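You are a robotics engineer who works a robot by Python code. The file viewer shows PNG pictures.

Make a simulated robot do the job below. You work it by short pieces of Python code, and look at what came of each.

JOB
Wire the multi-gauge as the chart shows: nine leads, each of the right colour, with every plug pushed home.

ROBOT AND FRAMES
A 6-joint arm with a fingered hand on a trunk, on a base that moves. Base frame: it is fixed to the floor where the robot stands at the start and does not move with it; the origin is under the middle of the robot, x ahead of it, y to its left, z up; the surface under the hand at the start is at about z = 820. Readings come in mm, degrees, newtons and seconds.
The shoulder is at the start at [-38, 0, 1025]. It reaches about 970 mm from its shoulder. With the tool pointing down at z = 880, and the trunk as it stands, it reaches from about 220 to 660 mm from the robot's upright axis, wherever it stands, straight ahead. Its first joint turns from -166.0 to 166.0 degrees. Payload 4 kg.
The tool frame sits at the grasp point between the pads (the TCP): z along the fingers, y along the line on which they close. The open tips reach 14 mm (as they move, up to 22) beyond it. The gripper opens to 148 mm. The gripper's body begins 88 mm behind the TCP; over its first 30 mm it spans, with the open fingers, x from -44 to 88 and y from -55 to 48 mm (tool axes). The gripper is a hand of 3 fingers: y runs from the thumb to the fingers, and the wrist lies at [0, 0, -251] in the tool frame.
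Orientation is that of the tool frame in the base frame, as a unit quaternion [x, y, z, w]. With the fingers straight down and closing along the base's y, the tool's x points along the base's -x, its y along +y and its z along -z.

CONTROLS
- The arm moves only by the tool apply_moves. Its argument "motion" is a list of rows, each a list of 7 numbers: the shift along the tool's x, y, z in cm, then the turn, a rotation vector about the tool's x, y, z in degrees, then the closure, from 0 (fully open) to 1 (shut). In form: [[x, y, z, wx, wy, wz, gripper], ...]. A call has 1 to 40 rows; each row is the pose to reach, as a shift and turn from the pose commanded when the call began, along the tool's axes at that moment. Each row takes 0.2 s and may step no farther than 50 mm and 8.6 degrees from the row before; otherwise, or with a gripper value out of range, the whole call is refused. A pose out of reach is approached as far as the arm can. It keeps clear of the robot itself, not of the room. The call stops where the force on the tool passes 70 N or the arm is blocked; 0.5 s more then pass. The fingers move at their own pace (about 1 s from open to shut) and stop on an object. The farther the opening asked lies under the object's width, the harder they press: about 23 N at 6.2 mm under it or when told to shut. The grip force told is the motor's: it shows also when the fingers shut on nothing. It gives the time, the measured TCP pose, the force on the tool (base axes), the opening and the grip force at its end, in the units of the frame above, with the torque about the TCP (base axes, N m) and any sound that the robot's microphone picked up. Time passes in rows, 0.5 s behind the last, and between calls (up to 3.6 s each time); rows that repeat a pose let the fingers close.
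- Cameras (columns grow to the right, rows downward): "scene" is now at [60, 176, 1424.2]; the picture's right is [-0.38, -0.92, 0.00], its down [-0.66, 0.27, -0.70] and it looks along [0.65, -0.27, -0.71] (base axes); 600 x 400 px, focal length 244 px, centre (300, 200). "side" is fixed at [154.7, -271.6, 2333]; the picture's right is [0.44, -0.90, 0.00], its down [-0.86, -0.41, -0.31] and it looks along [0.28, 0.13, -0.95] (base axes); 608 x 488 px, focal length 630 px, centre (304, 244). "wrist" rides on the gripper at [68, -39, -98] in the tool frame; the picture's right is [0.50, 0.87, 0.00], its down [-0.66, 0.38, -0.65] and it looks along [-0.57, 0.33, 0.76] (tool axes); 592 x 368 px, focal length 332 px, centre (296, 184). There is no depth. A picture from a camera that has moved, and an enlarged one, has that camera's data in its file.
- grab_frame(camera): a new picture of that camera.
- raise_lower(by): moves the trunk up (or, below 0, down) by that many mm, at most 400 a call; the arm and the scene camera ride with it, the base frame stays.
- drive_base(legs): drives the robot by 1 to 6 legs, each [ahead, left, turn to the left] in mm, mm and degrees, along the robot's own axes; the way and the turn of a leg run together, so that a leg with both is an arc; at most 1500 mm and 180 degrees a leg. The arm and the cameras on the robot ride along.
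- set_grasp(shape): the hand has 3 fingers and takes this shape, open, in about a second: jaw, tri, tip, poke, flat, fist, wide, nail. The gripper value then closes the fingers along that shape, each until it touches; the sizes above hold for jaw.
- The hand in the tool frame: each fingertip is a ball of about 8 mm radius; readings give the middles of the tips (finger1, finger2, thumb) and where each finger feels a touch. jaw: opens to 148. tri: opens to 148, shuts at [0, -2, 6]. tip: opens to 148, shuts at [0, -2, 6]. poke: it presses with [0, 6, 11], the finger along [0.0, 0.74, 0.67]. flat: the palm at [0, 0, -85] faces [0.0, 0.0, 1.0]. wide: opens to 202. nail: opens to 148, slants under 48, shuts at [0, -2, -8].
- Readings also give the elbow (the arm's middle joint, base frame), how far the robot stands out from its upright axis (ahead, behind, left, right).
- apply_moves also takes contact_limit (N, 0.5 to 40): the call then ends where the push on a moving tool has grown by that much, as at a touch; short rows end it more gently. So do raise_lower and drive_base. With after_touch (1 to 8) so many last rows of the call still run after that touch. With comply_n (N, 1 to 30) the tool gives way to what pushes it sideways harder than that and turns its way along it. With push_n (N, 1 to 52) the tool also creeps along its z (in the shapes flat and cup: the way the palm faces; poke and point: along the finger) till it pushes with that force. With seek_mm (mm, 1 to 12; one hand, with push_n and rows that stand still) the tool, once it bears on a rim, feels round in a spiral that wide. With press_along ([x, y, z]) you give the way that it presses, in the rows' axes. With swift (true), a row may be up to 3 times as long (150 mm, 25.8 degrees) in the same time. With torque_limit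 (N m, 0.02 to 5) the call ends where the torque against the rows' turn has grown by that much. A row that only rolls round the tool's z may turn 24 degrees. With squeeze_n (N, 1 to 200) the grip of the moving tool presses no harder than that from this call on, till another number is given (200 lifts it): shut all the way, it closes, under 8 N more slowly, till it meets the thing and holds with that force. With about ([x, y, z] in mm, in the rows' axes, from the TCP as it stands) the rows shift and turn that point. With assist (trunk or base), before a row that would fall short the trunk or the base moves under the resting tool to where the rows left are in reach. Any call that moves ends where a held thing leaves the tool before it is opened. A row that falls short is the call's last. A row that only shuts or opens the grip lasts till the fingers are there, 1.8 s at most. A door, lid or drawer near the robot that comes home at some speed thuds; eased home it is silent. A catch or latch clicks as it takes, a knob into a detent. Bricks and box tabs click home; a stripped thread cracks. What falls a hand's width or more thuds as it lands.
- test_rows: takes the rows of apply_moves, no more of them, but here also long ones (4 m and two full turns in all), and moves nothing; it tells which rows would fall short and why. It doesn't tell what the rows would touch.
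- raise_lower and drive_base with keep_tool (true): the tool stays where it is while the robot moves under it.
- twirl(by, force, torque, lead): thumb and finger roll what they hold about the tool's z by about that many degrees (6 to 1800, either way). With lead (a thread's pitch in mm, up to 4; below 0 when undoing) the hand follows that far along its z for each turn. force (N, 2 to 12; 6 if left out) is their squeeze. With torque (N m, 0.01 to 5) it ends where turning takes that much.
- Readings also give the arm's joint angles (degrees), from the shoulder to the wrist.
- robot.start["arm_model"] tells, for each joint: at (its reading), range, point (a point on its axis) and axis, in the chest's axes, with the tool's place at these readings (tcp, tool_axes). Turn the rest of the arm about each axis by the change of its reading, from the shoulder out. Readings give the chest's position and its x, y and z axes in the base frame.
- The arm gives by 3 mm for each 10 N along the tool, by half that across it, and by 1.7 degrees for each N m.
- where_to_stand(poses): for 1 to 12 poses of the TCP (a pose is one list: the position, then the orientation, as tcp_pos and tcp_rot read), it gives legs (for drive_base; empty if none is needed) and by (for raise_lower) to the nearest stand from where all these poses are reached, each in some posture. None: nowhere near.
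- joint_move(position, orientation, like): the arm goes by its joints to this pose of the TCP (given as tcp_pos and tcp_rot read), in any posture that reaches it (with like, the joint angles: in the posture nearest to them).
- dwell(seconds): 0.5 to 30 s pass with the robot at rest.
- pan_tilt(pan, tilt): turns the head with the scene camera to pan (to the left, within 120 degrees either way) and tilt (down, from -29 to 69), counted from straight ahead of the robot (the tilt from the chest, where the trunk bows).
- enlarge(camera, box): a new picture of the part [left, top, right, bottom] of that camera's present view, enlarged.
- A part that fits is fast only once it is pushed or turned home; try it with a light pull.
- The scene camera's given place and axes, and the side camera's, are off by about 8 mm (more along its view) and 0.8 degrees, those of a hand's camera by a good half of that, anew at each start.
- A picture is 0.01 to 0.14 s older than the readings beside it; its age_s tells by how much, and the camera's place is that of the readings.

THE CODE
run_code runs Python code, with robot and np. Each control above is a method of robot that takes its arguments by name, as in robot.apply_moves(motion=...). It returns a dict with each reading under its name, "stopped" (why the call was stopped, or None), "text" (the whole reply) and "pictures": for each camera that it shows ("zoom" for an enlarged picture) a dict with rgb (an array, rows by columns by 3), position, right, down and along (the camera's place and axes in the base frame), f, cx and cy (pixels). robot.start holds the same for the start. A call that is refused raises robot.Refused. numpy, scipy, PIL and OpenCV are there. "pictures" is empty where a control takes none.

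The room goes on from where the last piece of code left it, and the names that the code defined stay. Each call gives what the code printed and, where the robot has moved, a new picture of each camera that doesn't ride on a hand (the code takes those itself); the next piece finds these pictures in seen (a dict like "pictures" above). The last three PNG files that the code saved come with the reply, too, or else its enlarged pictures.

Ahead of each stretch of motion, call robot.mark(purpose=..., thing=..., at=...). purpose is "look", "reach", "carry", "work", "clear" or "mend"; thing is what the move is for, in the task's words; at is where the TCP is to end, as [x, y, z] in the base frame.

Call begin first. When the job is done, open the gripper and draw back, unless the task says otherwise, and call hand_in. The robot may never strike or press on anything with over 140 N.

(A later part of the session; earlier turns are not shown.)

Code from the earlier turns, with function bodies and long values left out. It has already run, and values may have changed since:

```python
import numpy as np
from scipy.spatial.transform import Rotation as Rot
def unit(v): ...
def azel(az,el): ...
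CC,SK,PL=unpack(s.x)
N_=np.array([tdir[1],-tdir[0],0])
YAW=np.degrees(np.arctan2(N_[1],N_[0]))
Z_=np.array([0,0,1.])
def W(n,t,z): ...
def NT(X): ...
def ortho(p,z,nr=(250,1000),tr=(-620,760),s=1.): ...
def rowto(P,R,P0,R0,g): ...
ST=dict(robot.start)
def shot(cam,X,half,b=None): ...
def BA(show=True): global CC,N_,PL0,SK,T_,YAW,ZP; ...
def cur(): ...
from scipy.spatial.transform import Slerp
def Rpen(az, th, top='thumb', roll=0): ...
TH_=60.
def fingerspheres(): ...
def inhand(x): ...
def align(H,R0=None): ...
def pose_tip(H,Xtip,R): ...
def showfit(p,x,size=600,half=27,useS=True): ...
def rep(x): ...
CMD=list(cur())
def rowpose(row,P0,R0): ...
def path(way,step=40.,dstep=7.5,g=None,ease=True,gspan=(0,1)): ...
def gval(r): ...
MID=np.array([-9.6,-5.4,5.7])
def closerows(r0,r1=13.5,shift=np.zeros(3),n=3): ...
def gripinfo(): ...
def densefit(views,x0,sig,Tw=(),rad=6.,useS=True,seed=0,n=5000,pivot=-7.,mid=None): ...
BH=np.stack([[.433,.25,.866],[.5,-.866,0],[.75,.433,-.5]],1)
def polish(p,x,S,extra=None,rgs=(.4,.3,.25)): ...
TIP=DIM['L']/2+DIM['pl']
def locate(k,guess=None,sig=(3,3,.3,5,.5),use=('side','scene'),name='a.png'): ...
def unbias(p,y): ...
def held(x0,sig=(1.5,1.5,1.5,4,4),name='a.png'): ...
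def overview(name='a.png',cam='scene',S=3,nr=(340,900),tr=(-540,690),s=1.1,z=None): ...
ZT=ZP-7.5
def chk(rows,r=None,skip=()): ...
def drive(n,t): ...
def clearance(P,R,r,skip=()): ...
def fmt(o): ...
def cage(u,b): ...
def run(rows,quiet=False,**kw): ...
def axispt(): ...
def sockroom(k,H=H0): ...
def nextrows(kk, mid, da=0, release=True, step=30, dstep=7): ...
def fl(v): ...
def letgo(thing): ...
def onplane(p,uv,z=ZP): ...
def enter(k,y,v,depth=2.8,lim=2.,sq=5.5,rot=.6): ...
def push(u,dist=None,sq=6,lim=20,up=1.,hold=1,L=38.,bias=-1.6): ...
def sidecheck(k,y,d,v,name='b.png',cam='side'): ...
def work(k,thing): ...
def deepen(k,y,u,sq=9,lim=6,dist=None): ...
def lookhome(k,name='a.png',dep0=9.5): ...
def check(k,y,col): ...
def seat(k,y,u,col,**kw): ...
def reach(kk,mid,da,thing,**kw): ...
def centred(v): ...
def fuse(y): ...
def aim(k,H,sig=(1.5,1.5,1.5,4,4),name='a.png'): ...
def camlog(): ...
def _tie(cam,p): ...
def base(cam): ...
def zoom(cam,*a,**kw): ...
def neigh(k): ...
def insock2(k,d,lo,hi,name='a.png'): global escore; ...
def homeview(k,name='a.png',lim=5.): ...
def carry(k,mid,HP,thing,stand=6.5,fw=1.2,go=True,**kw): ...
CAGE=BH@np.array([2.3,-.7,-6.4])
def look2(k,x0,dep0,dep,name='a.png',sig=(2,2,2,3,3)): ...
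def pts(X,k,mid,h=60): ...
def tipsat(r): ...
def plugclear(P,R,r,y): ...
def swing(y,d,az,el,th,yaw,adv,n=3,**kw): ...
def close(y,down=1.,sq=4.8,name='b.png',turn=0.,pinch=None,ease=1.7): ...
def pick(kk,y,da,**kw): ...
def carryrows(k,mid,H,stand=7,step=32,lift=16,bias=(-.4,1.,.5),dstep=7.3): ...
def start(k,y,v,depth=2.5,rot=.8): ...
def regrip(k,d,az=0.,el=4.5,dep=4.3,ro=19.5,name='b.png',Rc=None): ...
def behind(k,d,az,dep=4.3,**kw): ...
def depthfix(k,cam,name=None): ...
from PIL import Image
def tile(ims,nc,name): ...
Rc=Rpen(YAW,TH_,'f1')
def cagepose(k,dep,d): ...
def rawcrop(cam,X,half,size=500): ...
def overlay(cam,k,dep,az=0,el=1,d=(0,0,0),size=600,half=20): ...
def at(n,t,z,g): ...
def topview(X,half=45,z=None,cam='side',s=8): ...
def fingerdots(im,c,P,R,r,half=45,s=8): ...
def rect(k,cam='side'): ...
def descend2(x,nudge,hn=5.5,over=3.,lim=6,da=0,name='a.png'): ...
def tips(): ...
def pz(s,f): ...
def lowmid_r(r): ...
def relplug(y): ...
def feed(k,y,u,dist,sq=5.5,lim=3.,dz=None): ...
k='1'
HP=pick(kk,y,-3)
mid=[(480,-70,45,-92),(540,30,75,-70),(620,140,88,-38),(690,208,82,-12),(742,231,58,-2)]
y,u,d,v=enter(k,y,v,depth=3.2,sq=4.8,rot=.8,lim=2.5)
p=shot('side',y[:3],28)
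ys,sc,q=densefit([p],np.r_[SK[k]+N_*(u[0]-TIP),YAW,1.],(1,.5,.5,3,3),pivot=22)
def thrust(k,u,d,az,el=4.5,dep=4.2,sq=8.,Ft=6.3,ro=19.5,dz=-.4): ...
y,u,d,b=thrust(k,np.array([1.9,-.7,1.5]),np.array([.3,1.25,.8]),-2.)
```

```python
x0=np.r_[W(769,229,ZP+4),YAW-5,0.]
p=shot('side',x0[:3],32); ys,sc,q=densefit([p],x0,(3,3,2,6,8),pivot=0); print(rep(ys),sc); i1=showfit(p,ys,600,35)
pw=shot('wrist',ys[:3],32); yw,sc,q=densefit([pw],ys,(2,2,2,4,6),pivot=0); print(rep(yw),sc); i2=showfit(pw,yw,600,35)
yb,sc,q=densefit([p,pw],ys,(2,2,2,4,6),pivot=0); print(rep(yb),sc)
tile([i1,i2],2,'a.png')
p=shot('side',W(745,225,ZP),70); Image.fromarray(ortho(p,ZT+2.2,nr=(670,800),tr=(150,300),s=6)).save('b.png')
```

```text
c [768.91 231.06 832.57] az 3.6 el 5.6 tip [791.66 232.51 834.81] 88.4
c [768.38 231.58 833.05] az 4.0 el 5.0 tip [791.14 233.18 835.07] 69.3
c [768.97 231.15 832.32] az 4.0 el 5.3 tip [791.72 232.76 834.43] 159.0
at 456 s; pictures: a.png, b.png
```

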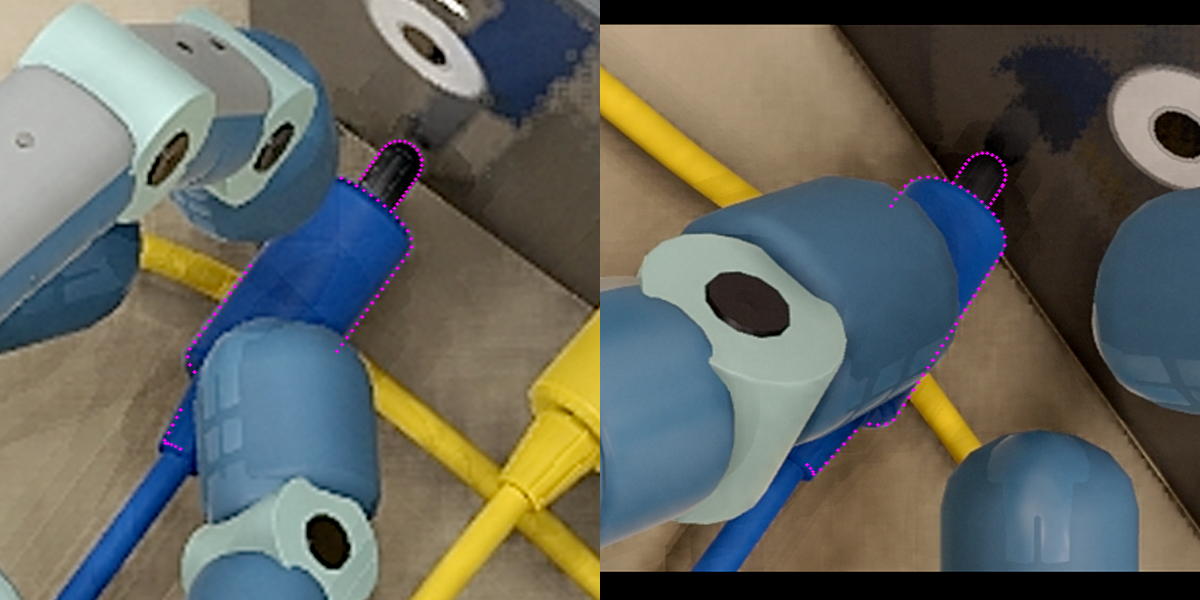

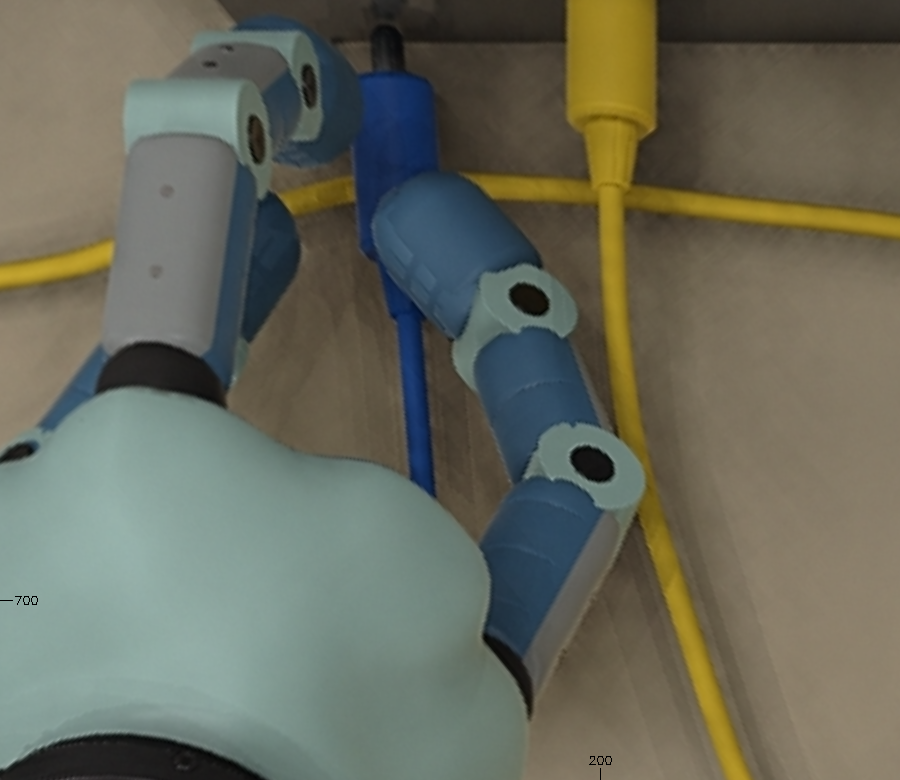

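```python
x=yb.copy(); x[:3]=(yb[:3]+yw[:3])/2
Rg=Rpen(YAW-2.5,TH_,'f1'); Mw=x[:3]-azel(x[3],0)*13.; Mw[2]=ZP+1.3
Pg=Mw-Rg@MID; print(NT(Pg)); Pg=Pg-W(-.3,-.5,0)
way=[(Pg+W(-5,.5,14),Rg),(Pg+W(-1.5,0,4),Rg),(Pg-Z_*3,Rg)]
rows=path(way,step=5.5,dstep=3,ease=False,g=gval(21.5),gspan=(0,.3)); chk(rows)
robot.mark(purpose='mend',thing='blue lead, right plug (dropped): pick it up again',at=fl(Pg))
r=run(rows,contact_limit=6); gripinfo()
pw=shot('wrist',x[:3],28); xs,sc,q=densefit([pw],x,[1.5,1.5,1.5,3,3],pivot=0); y,m_,n_,sdv=polish(pw,xs,fingerspheres())
Image.fromarray(showfit(pw,y,600,36)).save('a.png'); y=unbias(pw,y); print(rep(y),sc); relplug(y)
Image.fromarray(rawcrop('side',x[:3],35,600)).save('b.png')
```

```text
[756.29 230.55 842.36]
5 rows; clearance {'plug2': (14.5, 24, 0), 'table': (-4.0, 21, 4), 'amp': (10.1, 0, 4)} | every row is in reach
t 457.1 ntz [754.72 230.31 840.8 ] err [-1.87 -0.74  1.44] [ 0.26 -0.15 -0.2 ] F [-0.19  0.37  0.9 ] gap 26.4 gf 0.0 stop   
 tips(fw,left,up) [[16.4, -0.2, 16.0], [0.5, -18.2, -11.6], [0.1, 18.1, -11.4]] sep 36.3 touch [None, None, [4.3, 17.6, -22.0]] gf 0.0
c [768.94 231.13 831.59] az 4.3 el 4.9 tip [791.69 232.82 833.55] 123.3
 tips rel plug (along,left,up) [[4.1, -2.0, 25.0], [-16.1, -17.9, -1.1], [-12.1, 18.2, -1.1]] touch [None, None, [-8.8, 17.3, -11.9]] gf 0.0
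at 457 s; pictures: scene, side, a.png, b.png
```

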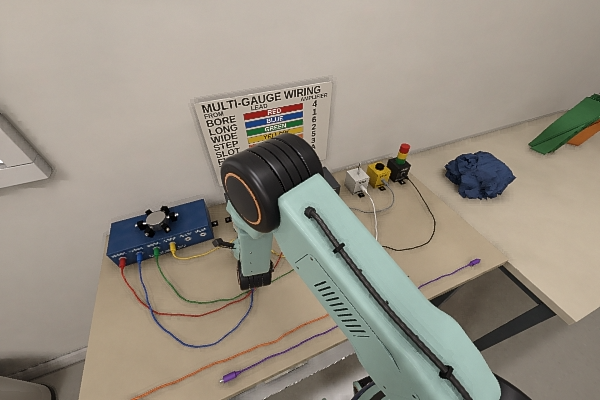

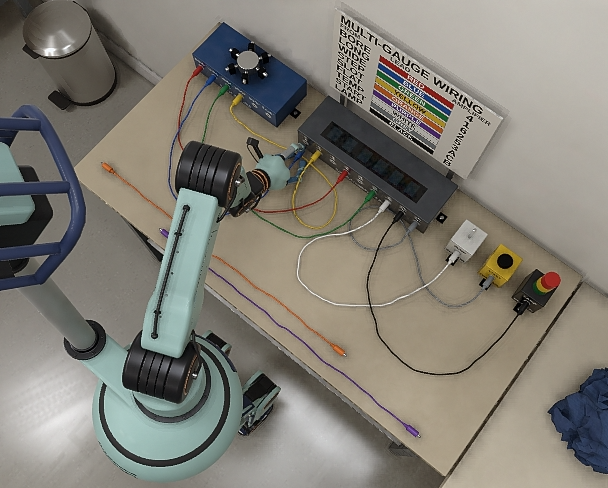

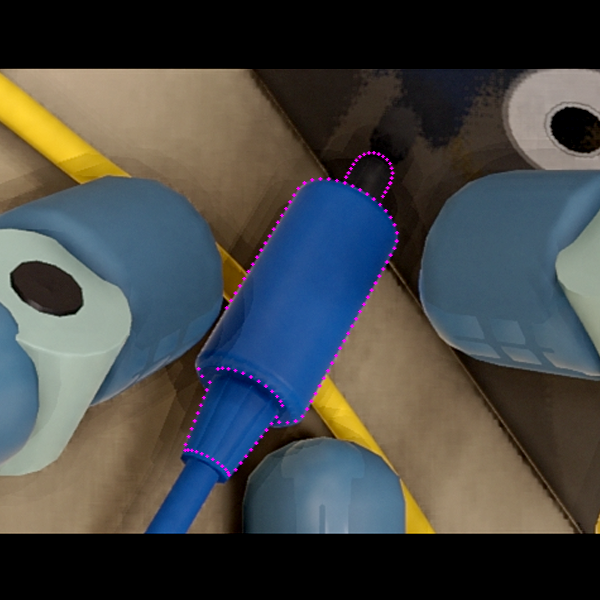

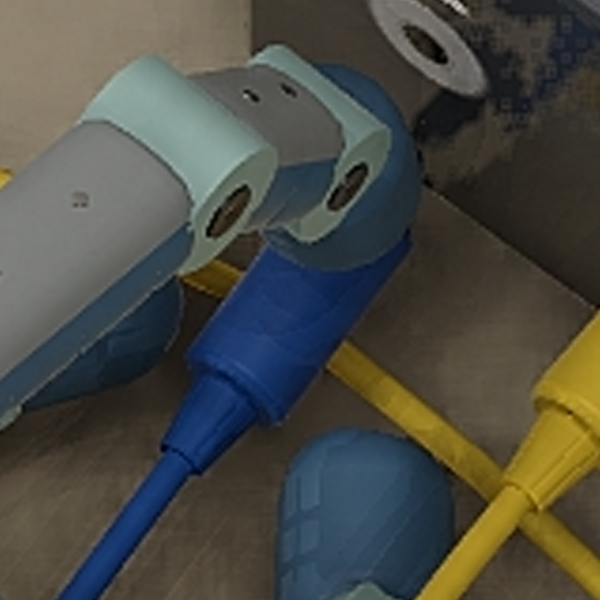

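```python
P,R=cur(); a=azel(y[3],0)
rows=closerows(21.2,shift=a*7.2-Z_*1.,n=4)
for i,row in enumerate(rows): row[3:6]=fl(CMD[1].T@Z_*2.5*min(1,(i+1)/2))
first=np.array(rows[0]); first[6]=gval(21.5); rows[0]=fl(first); rows[1][6]=gval(18.6)
last=np.array(rows[-1])
for f in(.55,1): q=last.copy(); q[:3]+=CMD[1].T@(Z_*1.7-N_*.8)*f/10; rows.append(fl(q))
r=run(rows,squeeze_n=4.8); gripinfo()
y=held(y.copy(),sig=(2,1.5,1.5,5,5),name='a.png'); relplug(y); HP=inhand(y)
Image.fromarray(rawcrop('side',y[:3],35,600)).save('b.png')
```

```text
t 459.7 ntz [759.81 230.03 838.1 ] err [-1.24 -1.63  1.38] [ 0.23 -0.16 -0.17] F [0.03 0.31 2.  ] gap 18.2 gf 3.1 stop   
 tips(fw,left,up) [[8.6, 0.7, 9.2], [2.0, -13.3, -6.8], [0.8, 13.0, -8.9]] sep 26.3 touch [None, [1.3, -6.8, -7.3], [2.3, 7.4, -9.8]] gf 3.1
 plug c [768.72 229.67 833.52] az 4.6 el 5.5 tip [791.44 231.48 835.73] sc 72.6 res 0.058 228 in hand [ 8.9  -0.36 -4.6 ] [4.73 5.35]
 tips rel plug (along,left,up) [[1.1, 1.1, 13.7], [-8.1, -12.3, -1.5], [-7.3, 14.0, -3.5]] touch [None, [-8.3, -5.8, -1.9], [-6.4, 8.3, -4.6]] gf 3.1
at 460 s; pictures: scene, side, a.png, b.png
```

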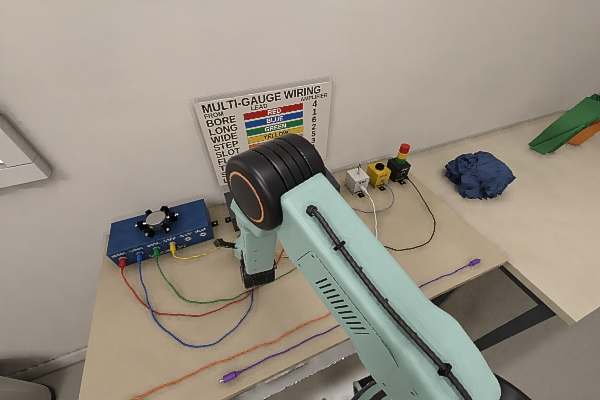

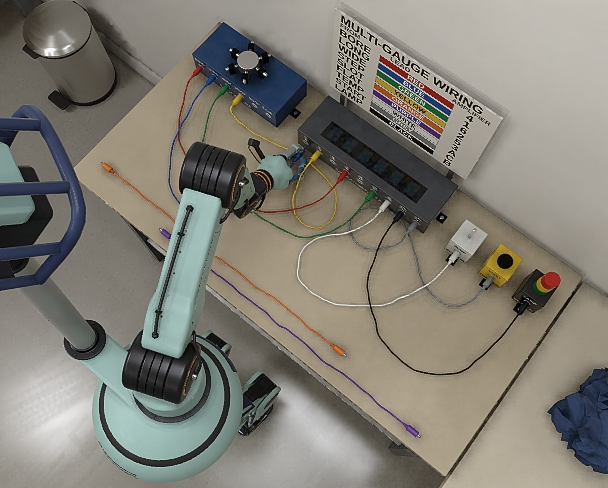

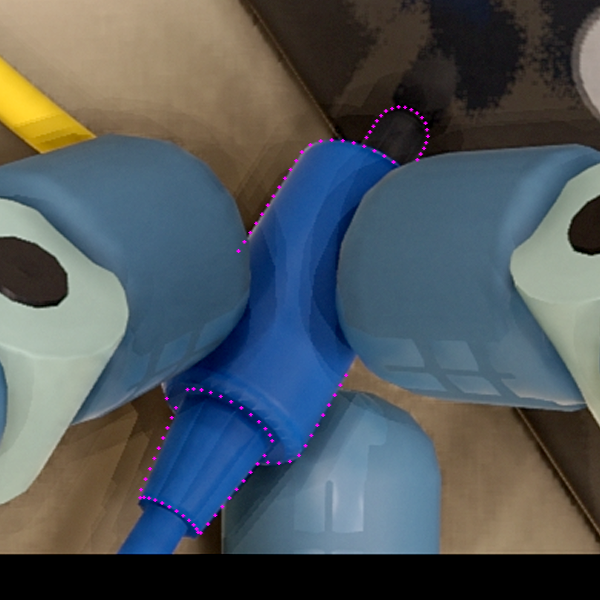

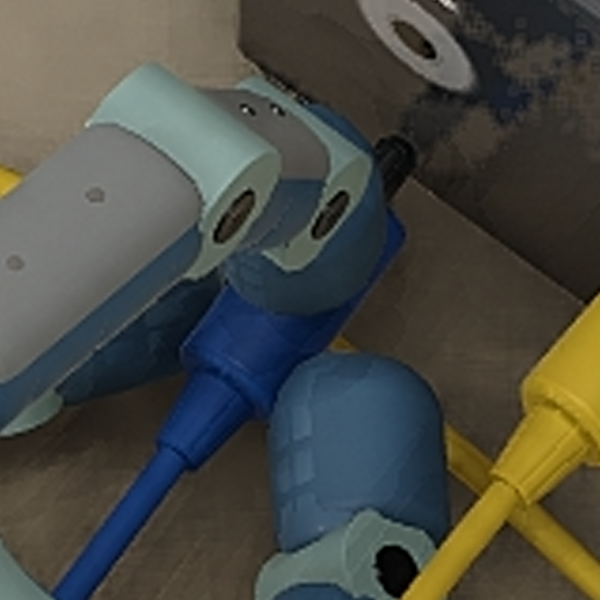

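```python
h=HP[0]@BH; H=(BH@np.array([h[0],h[1],h[2]-1.]),unit(BH@np.array([1,np.radians(4.7),np.radians(2.5)])))
P,R=CMD; Rf=align(H); Pf,_=pose_tip(H,SK[k]-N_*5.5+W(0,1.3,.3),Rf)
rows=path([(P+W(-3,0,3),R),(P+W(-7,1,14),Slerp([0,1],Rot.from_matrix([R,Rf]))(.6).as_matrix()),(Pf+W(-1.5,0,-2),Rf),(Pf,Rf)],step=11,dstep=3)
for r_ in rows: print(NT(rowpose(r_,*CMD)[0]), fmt(clearance(*rowpose(r_,*CMD),15.)))
robot.mark(purpose='carry',thing='blue lead, right plug to 1',at=fl(Pf))
r=run(rows); gripinfo(); y,d,v=aim(k,H,sig=(2,1.5,1.5,4,5)); relplug(y); sidecheck(k,y,d,v)
```

```text
[758.73 231.63 838.81] {'amp': (10.9, 0), 'table': (-2.4, 27)}
[755.77 232.07 844.17] {'amp': (13.7, 0), 'table': (3.2, 27)}
[753.89 232.79 852.78] {'table': (12.1, 27)}
[753.45 233.23 861.67] {'table': (21.0, 21)}
[753.65 233.31 866.95] {'plug2': (14.2, 25), 'table': (26.3, 21)}
[754.88 233.31 868.24] {'amp': (14.3, 0), 'plug2': (13.3, 26), 'table': (27.6, 21)}
t 461.4 ntz [754.39 233.11 868.5 ] err [-0.49 -0.2   0.26] [ 0.25  0.06 -0.12] F [ 0.64 -0.57 -0.8 ] gap 18.1 gf 3.1 stop   
 tips(fw,left,up) [[10.3, -0.7, 9.2], [2.0, -13.3, -6.8], [0.8, 13.0, -8.9]] sep 26.3 touch [None, [1.3, -6.7, -7.7], [1.6, 6.9, -8.2]] gf 3.1
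 plug c [763.85 231.69 862.18] az -0.0 el 2.7 tip [786.72 231.69 863.27] sc 85.4 res 0.065 238 in hand [ 9.82 -0.64 -5.88] [4.79 5.27]
 panel shift [0.53 1.23 0.76] sd [0.3  0.24 0.31] {'1': [(87, 90, 0.01), (79, 83, 0.01)]}
 fingers say [ 0.4 -2.4] shift along sight 0.8
 to go [ 5.3   0.9  -0.03]
 tips rel plug (along,left,up) [[1.5, 0.2, 15.5], [-9.3, -11.6, 0.4], [-8.5, 14.8, -1.6]] touch [None, [-9.5, -4.9, -0.5], [-8.1, 8.6, -1.0]] gf 3.1
 side: sock 0.94 plug 105.7 221 v [ 6.   -0.16 -0.17] joint [ 6.14  0.21 -0.84] misfit [ 0.12 -0.15  0.  ]
at 461 s; pictures: scene, side, a.png, b.png
```

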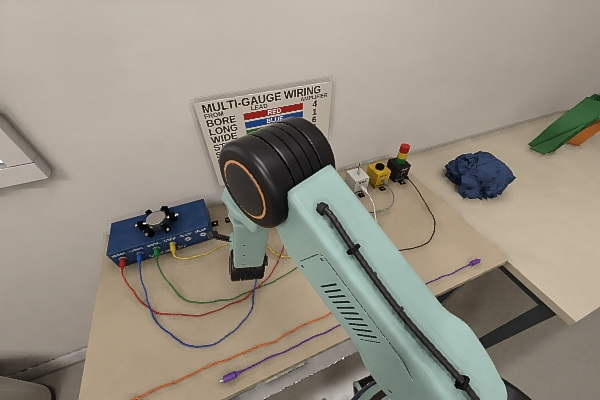

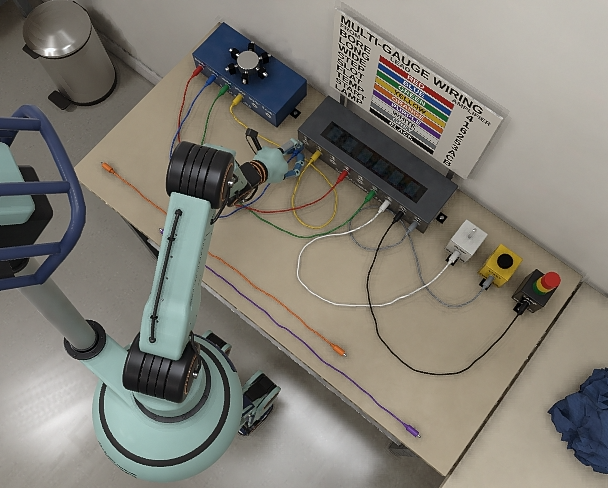

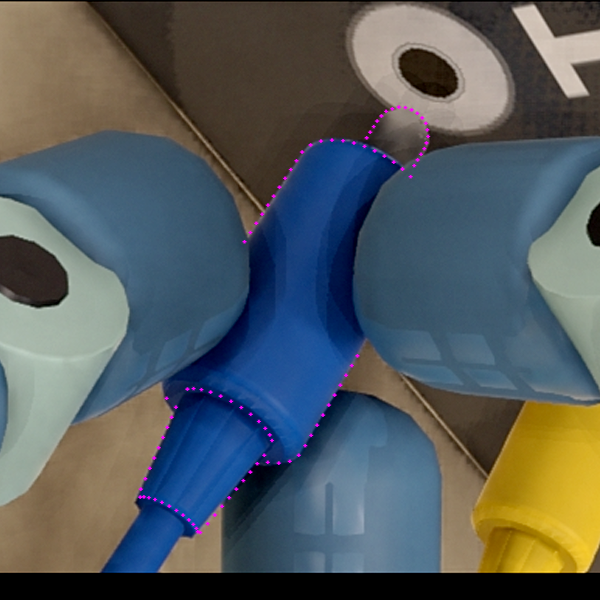

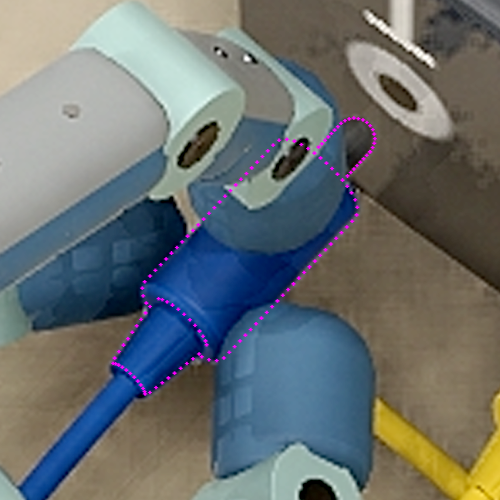

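```python
work(k,'blue plug into 1')
v=np.array([6.0,.3,-.7])
y,u,d,v=enter(k,y,v,depth=3.2,sq=4.8,rot=.8,lim=2.5); dep,miss,s=centred(v); print(dep,miss,s); relplug(y)
if dep>.3 and miss<.7 and abs(s)<2 and ST['gripper_force']>1.5:
    y,u,d=deepen(k,y,np.array([dep,(y[3]-YAW)*.7,y[4]*.7+.6,0,0]),sq=8.5)
    Image.fromarray(rawcrop('side',SK[k]-N_*15,28,600)).save('b.png')
```

```text
t 463.1 ntz [761.59 233.93 867.9 ] err [-2.49  0.31  0.36] [ 0.19  0.07 -0.02] F [-2.23  1.24  0.5 ] gap 18.1 gf 3.1 stop   
 tips(fw,left,up) [[10.3, -0.7, 9.2], [0.9, -14.7, -8.6], [0.8, 13.0, -8.9]] sep 27.7 touch [None, [1.2, -7.7, -8.9], [0.9, 6.6, -7.7]] gf 3.1
 plug c [770.07 232.21 860.85] az -2.0 el 1.3 tip [792.95 231.43 861.38] sc 90.1 res 0.052 234 in hand [ 8.9  -1.02 -6.65] [2.75 3.88]
 panel shift [-0.04  0.78 -0.41] sd [0.67 0.55 0.75] {'1': [(30, 54, -0.07), (19, 48, 0.02)]}
 to go [-1.13  0.29  0.16]
 in socket 1: depth 1.4 az -1.1 el 2.7 (touch [-3.1  3.8]) off [-0.17 -0.01] score 72/113 in hand [ 9.2  -1.26 -6.97]
0.9066774791334586 0.12092368779611333 -0.378124671765949
 tips rel plug (along,left,up) [[2.5, 0.2, 15.7], [-8.7, -13.2, -1.4], [-7.6, 14.4, -1.6]] touch [None, [-8.1, -6.3, -1.7], [-7.7, 8.0, -0.5]] gf 3.1
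t 464.5 ntz [766.32 232.95 867.9 ] err [-4.25 -0.32  0.97] [0.23 0.11 0.13] F [-6.74  1.24  1.5 ] gap 16.9 gf 8.6 stop   
 tips(fw,left,up) [[6.2, 0.1, 6.5], [0.7, -12.2, -6.7], [1.1, 12.8, -8.6]] sep 24.9 touch [[11.4, -0.3, -1.7], [0.5, -6.8, -7.7], [1.4, 6.6, -8.0]] gf 8.6
 panel shift [0.57 0.8  0.71] sd [0.45 0.38 0.52] {'1': [(50, 53, 0.01), (45, 48, 0.01)]}
 in socket 1: depth 4.6 az 0.9 el 3.7 (touch [-2.4  5.9]) off [-0.19 -0.04] score 64/109 in hand [ 8.27 -1.09 -6.08]
 boot in hand [-12.01  -3.05  -8.32]
at 464 s; pictures: scene, side, a.png, b.png
```

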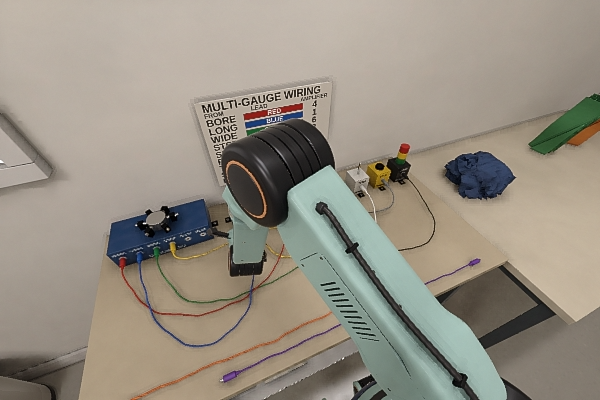

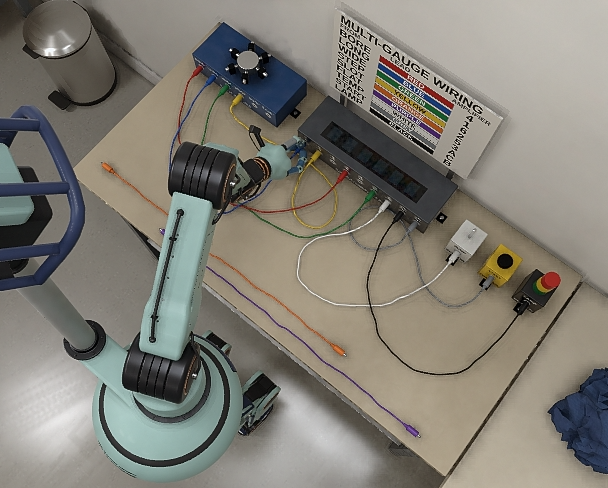

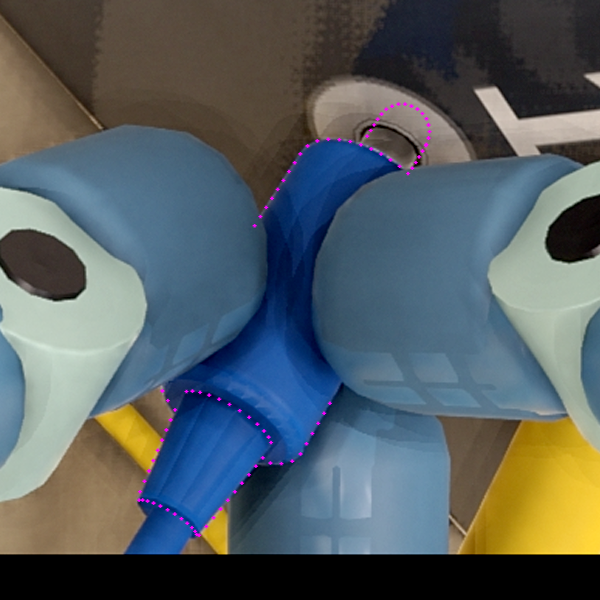

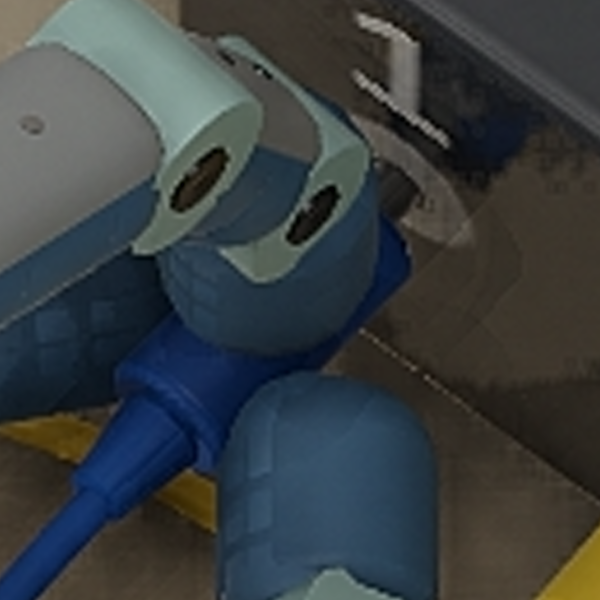

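```python
y,u,d=behind(k,d,-1.5,dep=4.3)
```

```text
regrip shift [-15.16   0.51  -1.9 ] gap 26.1
t 465.9 ntz [752.38 232.45 865.7 ] err [-1.01 -1.34  0.67] [-0.02  0.15 -0.21] F [-0.48 -1.03  0.1 ] gap 19.6 gf 0.1 stop   
 plug c [773.25 231.02 860.58] az 0.3 el 3.5 tip [796.11 231.16 861.98] sc 90.9 res 0.051 237 in hand [20.88 -1.35 -5.07] [0.53 3.65]
 panel shift [-0.86  0.7   0.63] sd [0.62 0.37 0.51] {'1': [(9, 9, 0.01), (49, 51, 0.01)]}
 in socket 1: depth 4.8 az 1.4 el 5.2 (touch [0. 2.]) off [-0.14 -0.2 ] score 82/128 in hand [20.62 -1.31 -4.89]
 boot in hand [ 0.22 -1.89 -6.8 ]
t 467.8 ntz [751.35 232.93 868.5 ] err [-1.46 -0.61  1.48] [ 0.05  0.2  -0.32] F [-2.23  0.31  0.  ] gap 5.7 gf 4.8 stop   
 tips(fw,left,up) [[8.7, -0.5, 4.2], [2.2, -10.0, -7.9], [1.2, 8.4, -6.8]] sep 18.4 touch [[10.3, -1.2, -2.5], [3.1, -4.1, -8.9], [3.1, 2.3, -8.4]] gf 4.8
 plug c [774.97 230.87 860.85] az -4.2 el -2.3 tip [797.79 229.19 859.92] sc 51.9 res 0.062 149 in hand [23.65 -1.93 -7.56] [-3.9  -2.14]
 panel shift [-0.33  0.74  1.39] sd [0.47 0.3  0.4 ] {'1': [(15, 15, 0.01), (58, 62, 0.01)]}
 in socket 1: depth 4.5 az 1.3 el 6.9 (touch [-0.5  5.4]) off [-0.08 -0.  ] score 45/74 in hand [21.99 -1.64 -7.29]
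 boot in hand [ 1.66 -2.24 -9.83]
at 468 s; pictures: scene, side, b.png, a.png
```

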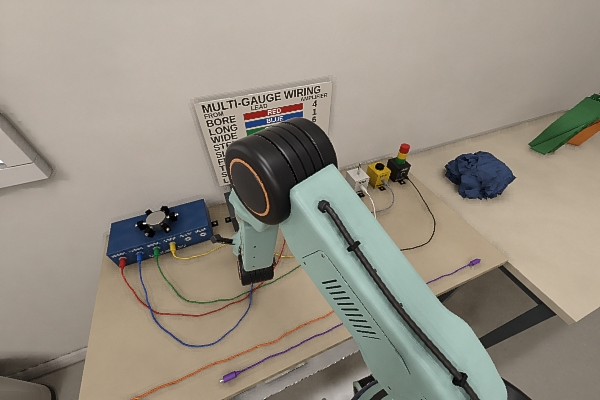

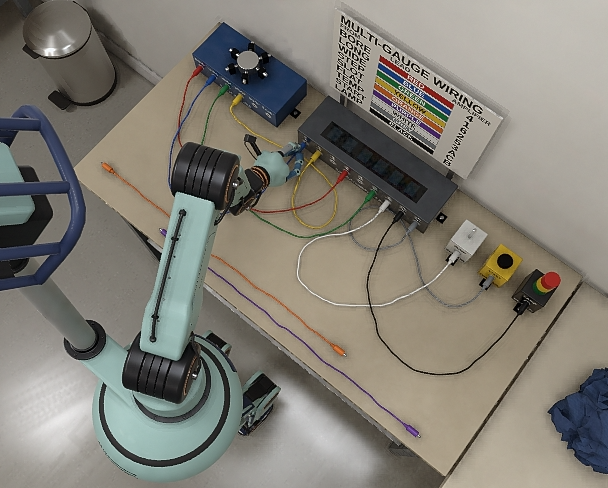

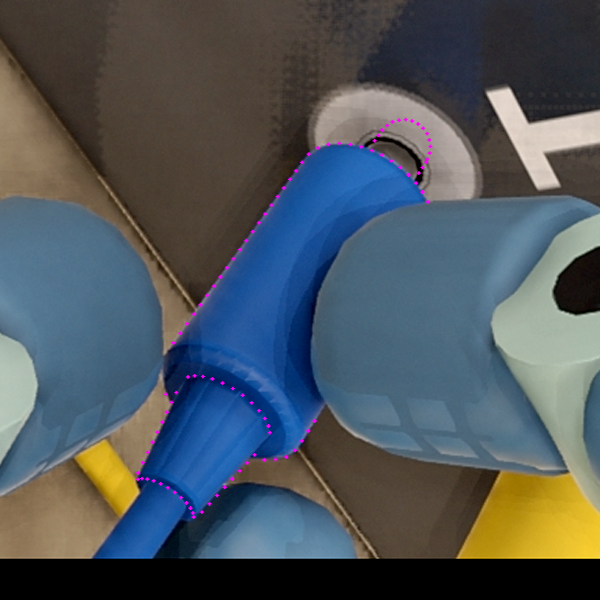

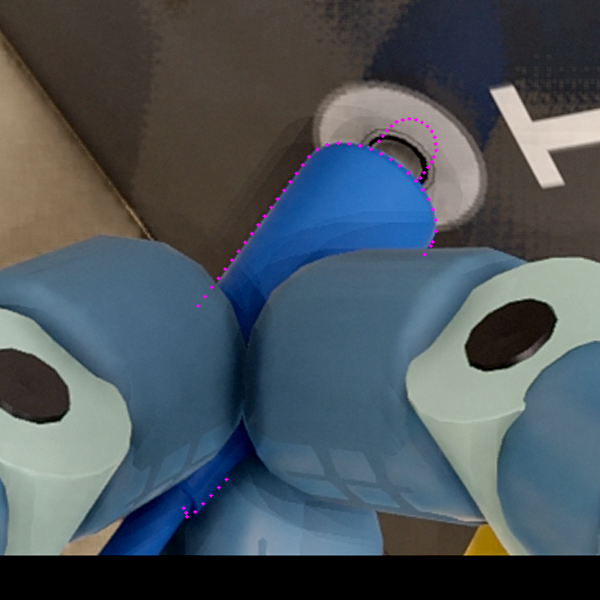

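```python
u=np.array([4.5,-.2,5.,0,0])
y,u,d=seat(k,y,u,'blue',bias=-.6,up=.9); gripinfo()
```

```text
t 469.6 ntz [758.22 232.03 872.2 ] err [-6.99 -0.78  1.63] [ 0.04  0.57 -0.34] F [-12.17  -0.61   0.3 ] gap 5.0 gf 4.9 stop   snap
 tips(fw,left,up) [[5.8, 1.4, 2.7], [2.6, -9.0, -8.6], [2.3, 8.3, -6.4]] sep 17.3 touch [[6.1, 0.6, -3.1], [3.9, -4.0, -9.3], [4.7, 4.1, -8.1]] gf 4.9
 dist 12.4 heard snap
 plug c [779.68 230.52 861.78] az -2.3 el -4.0 tip [802.51 229.59 860.16] sc 45.6 res 0.033 136 in hand [ 21.57  -1.39 -10.2 ] [-1.97 -3.48]
 panel shift [-0.41  0.43  0.69] sd [0.55 0.35 0.51] {'1': [(0, 0, None), (40, 44, 0.01)]}
 in socket 1: depth 9.6 az -0.9 el -1.8 (touch [-1.4 -1.6]) off [-0.2   0.03] score 43/66 in hand [19.99 -0.56 -8.92]
t 470.9 ntz [754.28 232.67 869.1 ] err [-1.51 -0.14 -0.27] [ 0.08  0.05 -0.28] F [ 0.38 -0.32  0.2 ] gap 3.9 gf 5.3 stop   
 pull mean F [0.88 0.27 0.5 ]
 plug c [778.   231.89 860.66] az -2.9 el -3.4 tip [800.83 230.73 859.3 ] sc 49.1 res 0.05 135 in hand [23.73 -0.68 -8.42] [-2.63 -3.36]
 panel shift [-1.43  1.61 -0.18] sd [0.57 0.36 0.49] {'1': [(0, 0, None), (42, 48, 0.02)]}
 in socket 1: depth 8.8 az 0.5 el -0.5 (touch [-0.4  0. ]) off [ 0.02 -0.08] score 45/71 in hand [22.05 -0.14 -7.27]
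{'C': 'grey', '2': 'yellow', 'STEP': 'yellow', 'WIDE': 'green', 'BORE': 'red', '4': 'red', '6': 'green', 'START': 'grey', 'TEMP': 'white', 'A': 'white', 'LAMP': 'black', 'B': 'black', 'LONG': 'blue', '1': 'blue'}
 tips(fw,left,up) [[6.6, 0.1, 2.2], [3.4, -8.7, -6.5], [2.3, 8.3, -6.4]] sep 17.0 touch [None, [3.8, -4.0, -7.6], [3.9, 4.2, -7.0]] gf 5.3
at 471 s; pictures: scene, side, a.png, b.png
```

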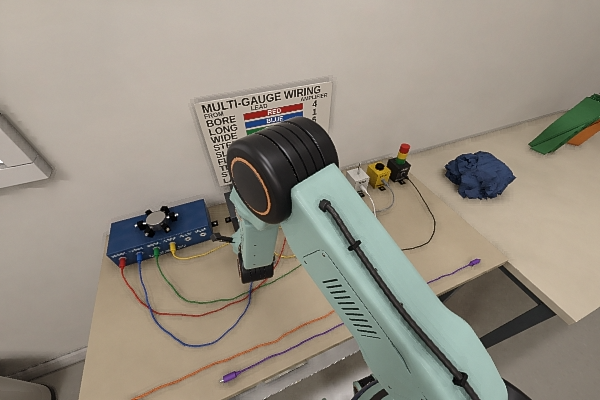

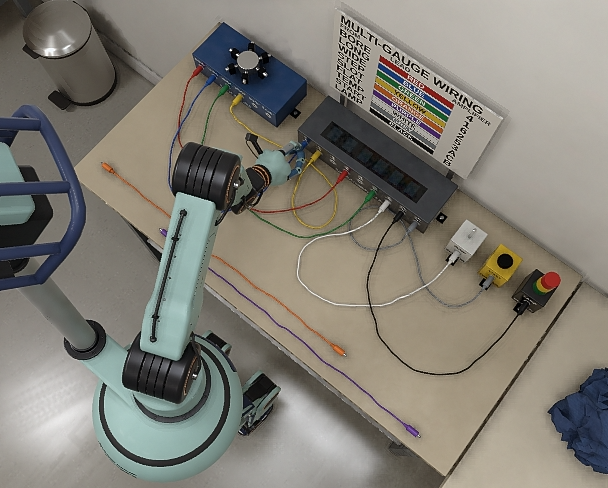

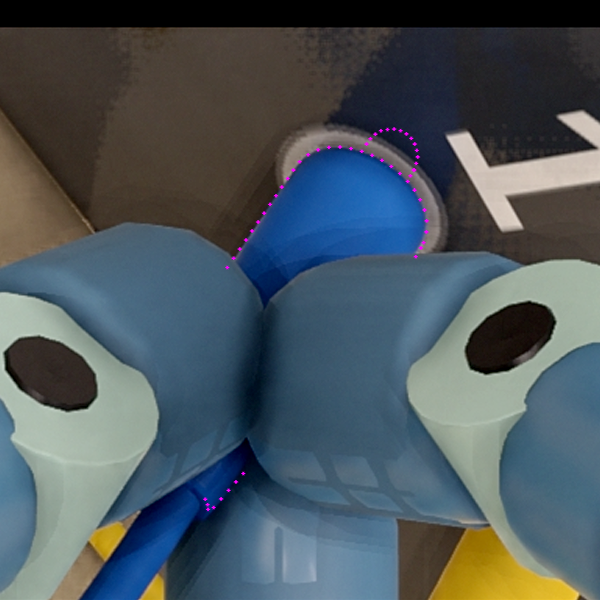

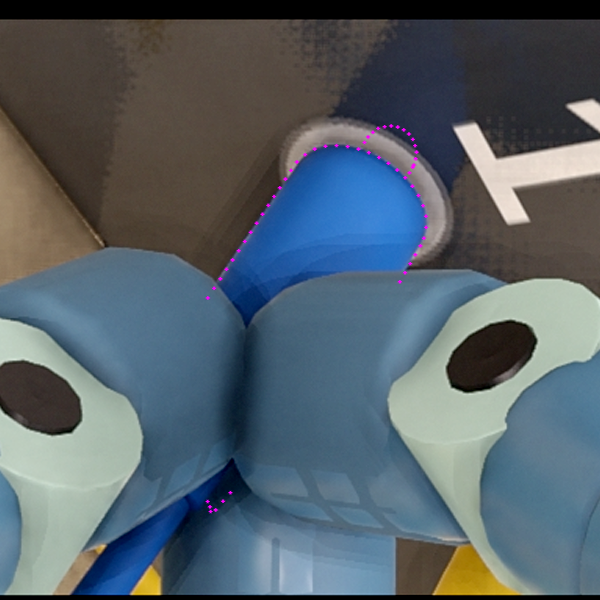

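```python
P,R=CMD
r=run([rowto(P-N_*s,R,P,R,1.) for s in(1.3,2.6,2.6,2.6)],squeeze_n=6); print(NT(r['mean force']),r.get('heard'))
y,u,d=lookhome(k,'b.png')
m=overview('a.png','scene',S=3)
```

```text
t 472.2 ntz [752.04 232.16 869.3 ] err [-1.16 -0.65 -0.07] [ 0.13  0.04 -0.38] F [-1.17  0.66  2.  ] gap 0.8 gf 3.4 stop   
[0.36 0.35 1.45] None
 plug c [778.56 231.46 860.61] az -2.5 el -0.6 tip [801.44 230.44 860.36] sc 55.6 res 0.043 148 in hand [26.53 -0.55 -8.67] [-2.16 -0.6 ]
 panel shift [-0.72  1.15  0.36] sd [0.58 0.36 0.49] {'1': [(0, 0, None), (42, 49, 0.02)]}
 in socket 1: depth 7.7 az -4.4 el -5.0 (touch [0. 2.]) off [ 0.04 -0.14] score 46/69 in hand [24.    1.27 -5.8 ]
at 472 s; pictures: scene, side, b.png, a.png
```

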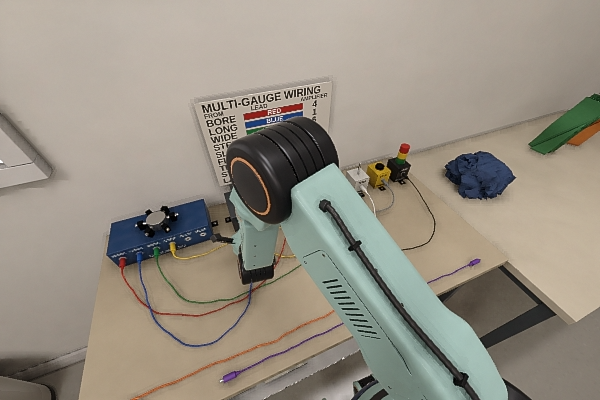

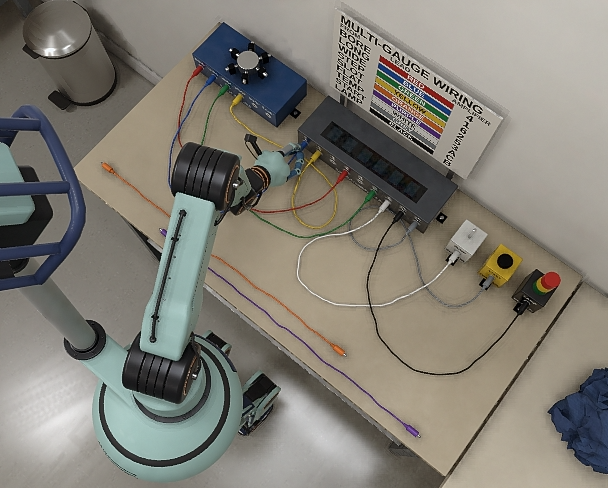

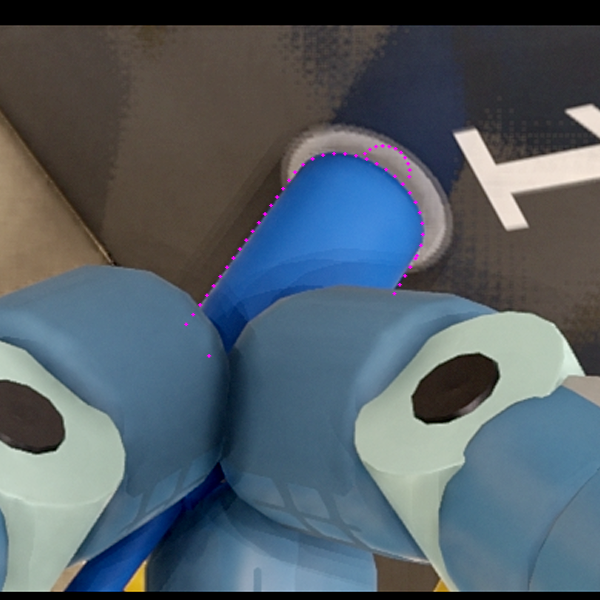

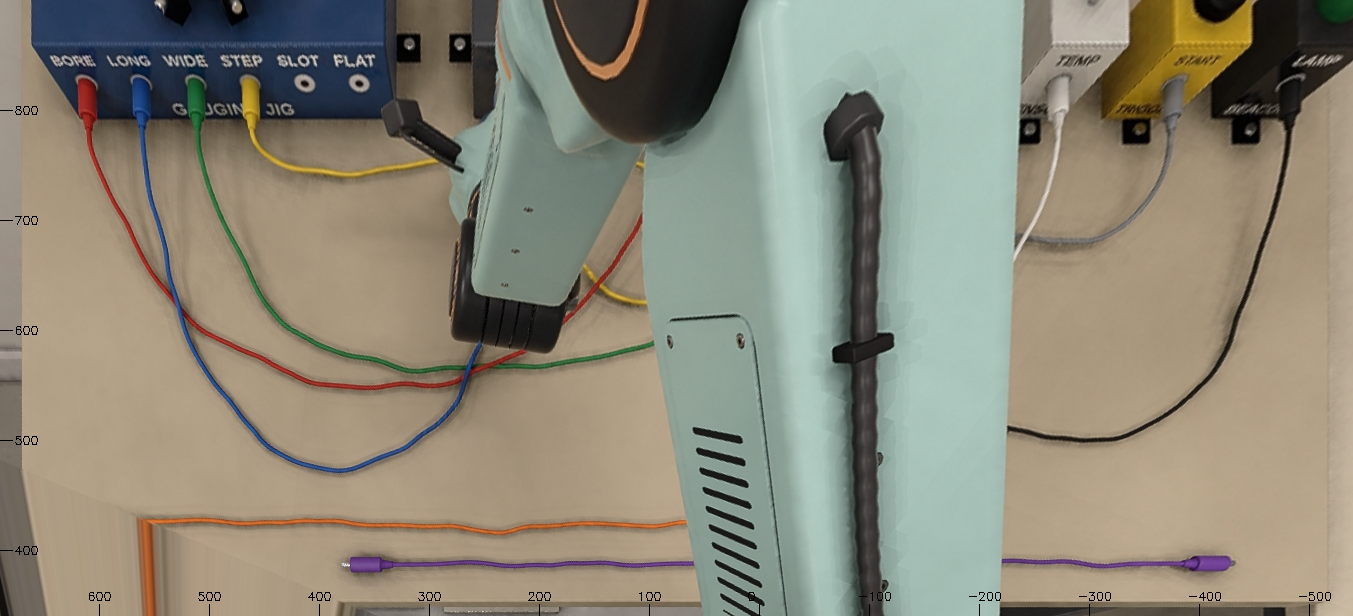

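```python
tile([overlay('side','1',9.4,half=14),overlay('wrist','1',9.4,d=d,half=14),overlay('side','LONG',9.4,half=14)],3,'a.png')
```

```text
at 472 s; pictures: a.png
```

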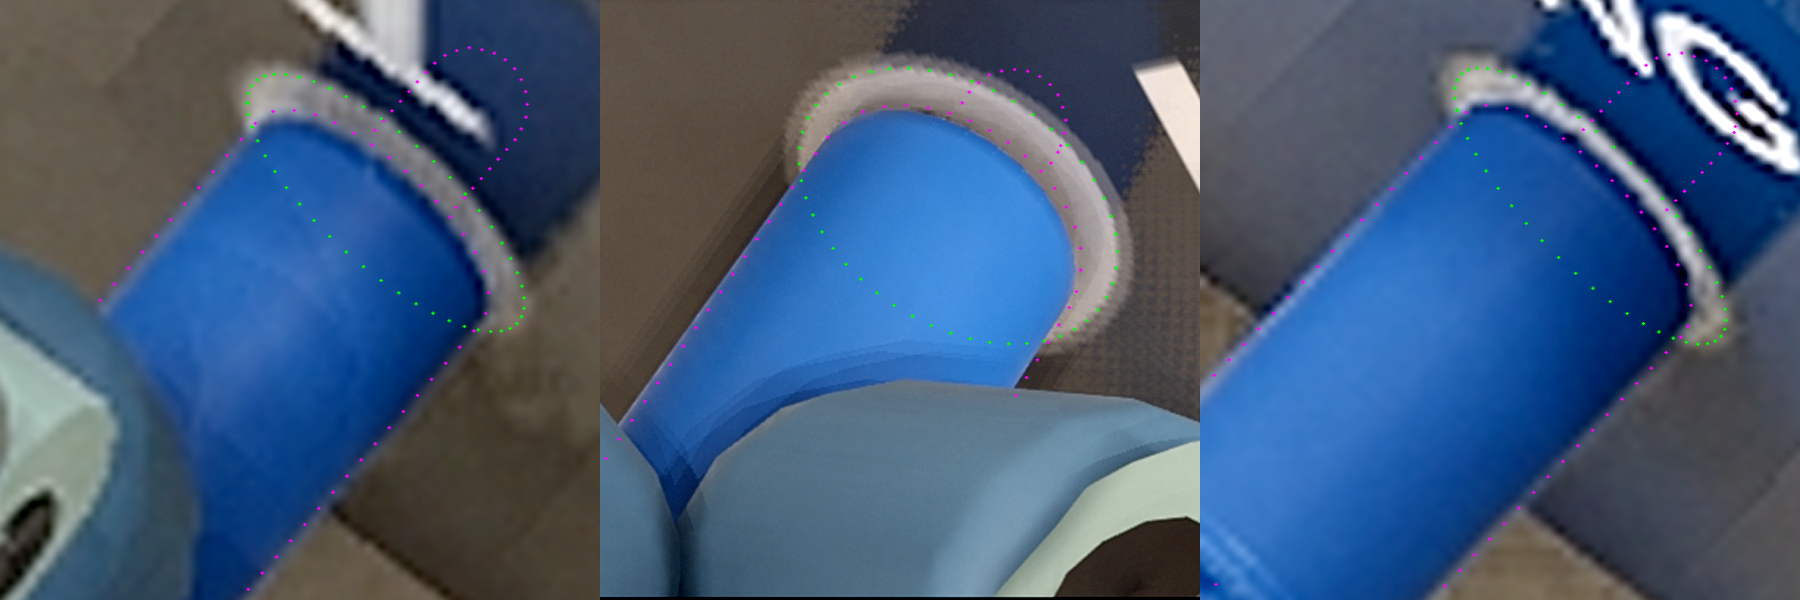

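```python
k='SLOT'; kk='orangeL'
locate(kk,use=('side',),name=None); sockroom(k)
letgo('blue plug at 1')
mid=[(715,270,100,8),(620,400,100,48),(500,520,70,82)]
y=reach(kk,mid,-1,'orange lead, left plug',step=46,dstep=7.5)
tile([rect(k_) for k_ in('1','2','C','B')],2,'b.png')
```

```text
side orangeL c [425.63 600.55 828.7 ] az 90.2 el 0.4 tip [425.55 623.45 828.87] 0.62
-10 feed {'jig': (4.7, 0), 'plugSTEP': (3.5, 50), 'table': (30.2, 27)} open {'jig': (2.6, 0), 'plugSTEP': (1.7, 50), 'table': (28.9, 21)}
0 feed {'jig': (4.7, 0), 'plugSTEP': (10.5, 50), 'table': (30.2, 27)} open {'jig': (2.6, 0), 'plugSTEP': (8.9, 48), 'table': (28.9, 21)}
10 feed {'jig': (4.8, 0), 'table': (30.2, 27)} open {'jig': (2.8, 0), 'plugSTEP': (13.8, 43), 'table': (28.9, 21)}
cage {'table': (20.8, 21)} home {'jig': (13.5, 0), 'plugSTEP': (14.9, 48), 'table': (27.7, 27)}
t 473.5 ntz [744.55 231.28 896.  ] err [-0.65 -1.53  0.63] [ 0.13  0.18 -0.25] F [-0.8  -0.08  0.8 ] gap 26.1 gf 0.0 stop   
16 rows; clearance {'table': (14.7, 21, 15)} | every row is in reach
t 477.1 ntz [423.48 576.57 858.4 ] err [-1.79  1.45  0.34] [ 0.01 -0.08 -0.11] F [ 0.71 -0.86  0.1 ] gap 26.3 gf 0.1 stop   
 table orangeL c [427.79 602.73 826.86] az 91.6 el 2.2 tip [427.15 625.61 827.75] moved [ 2.16  2.18 -1.84] 1.4 sc 96.1 res 0.06 247
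at 477 s; pictures: scene, side, a.png, b.png
```

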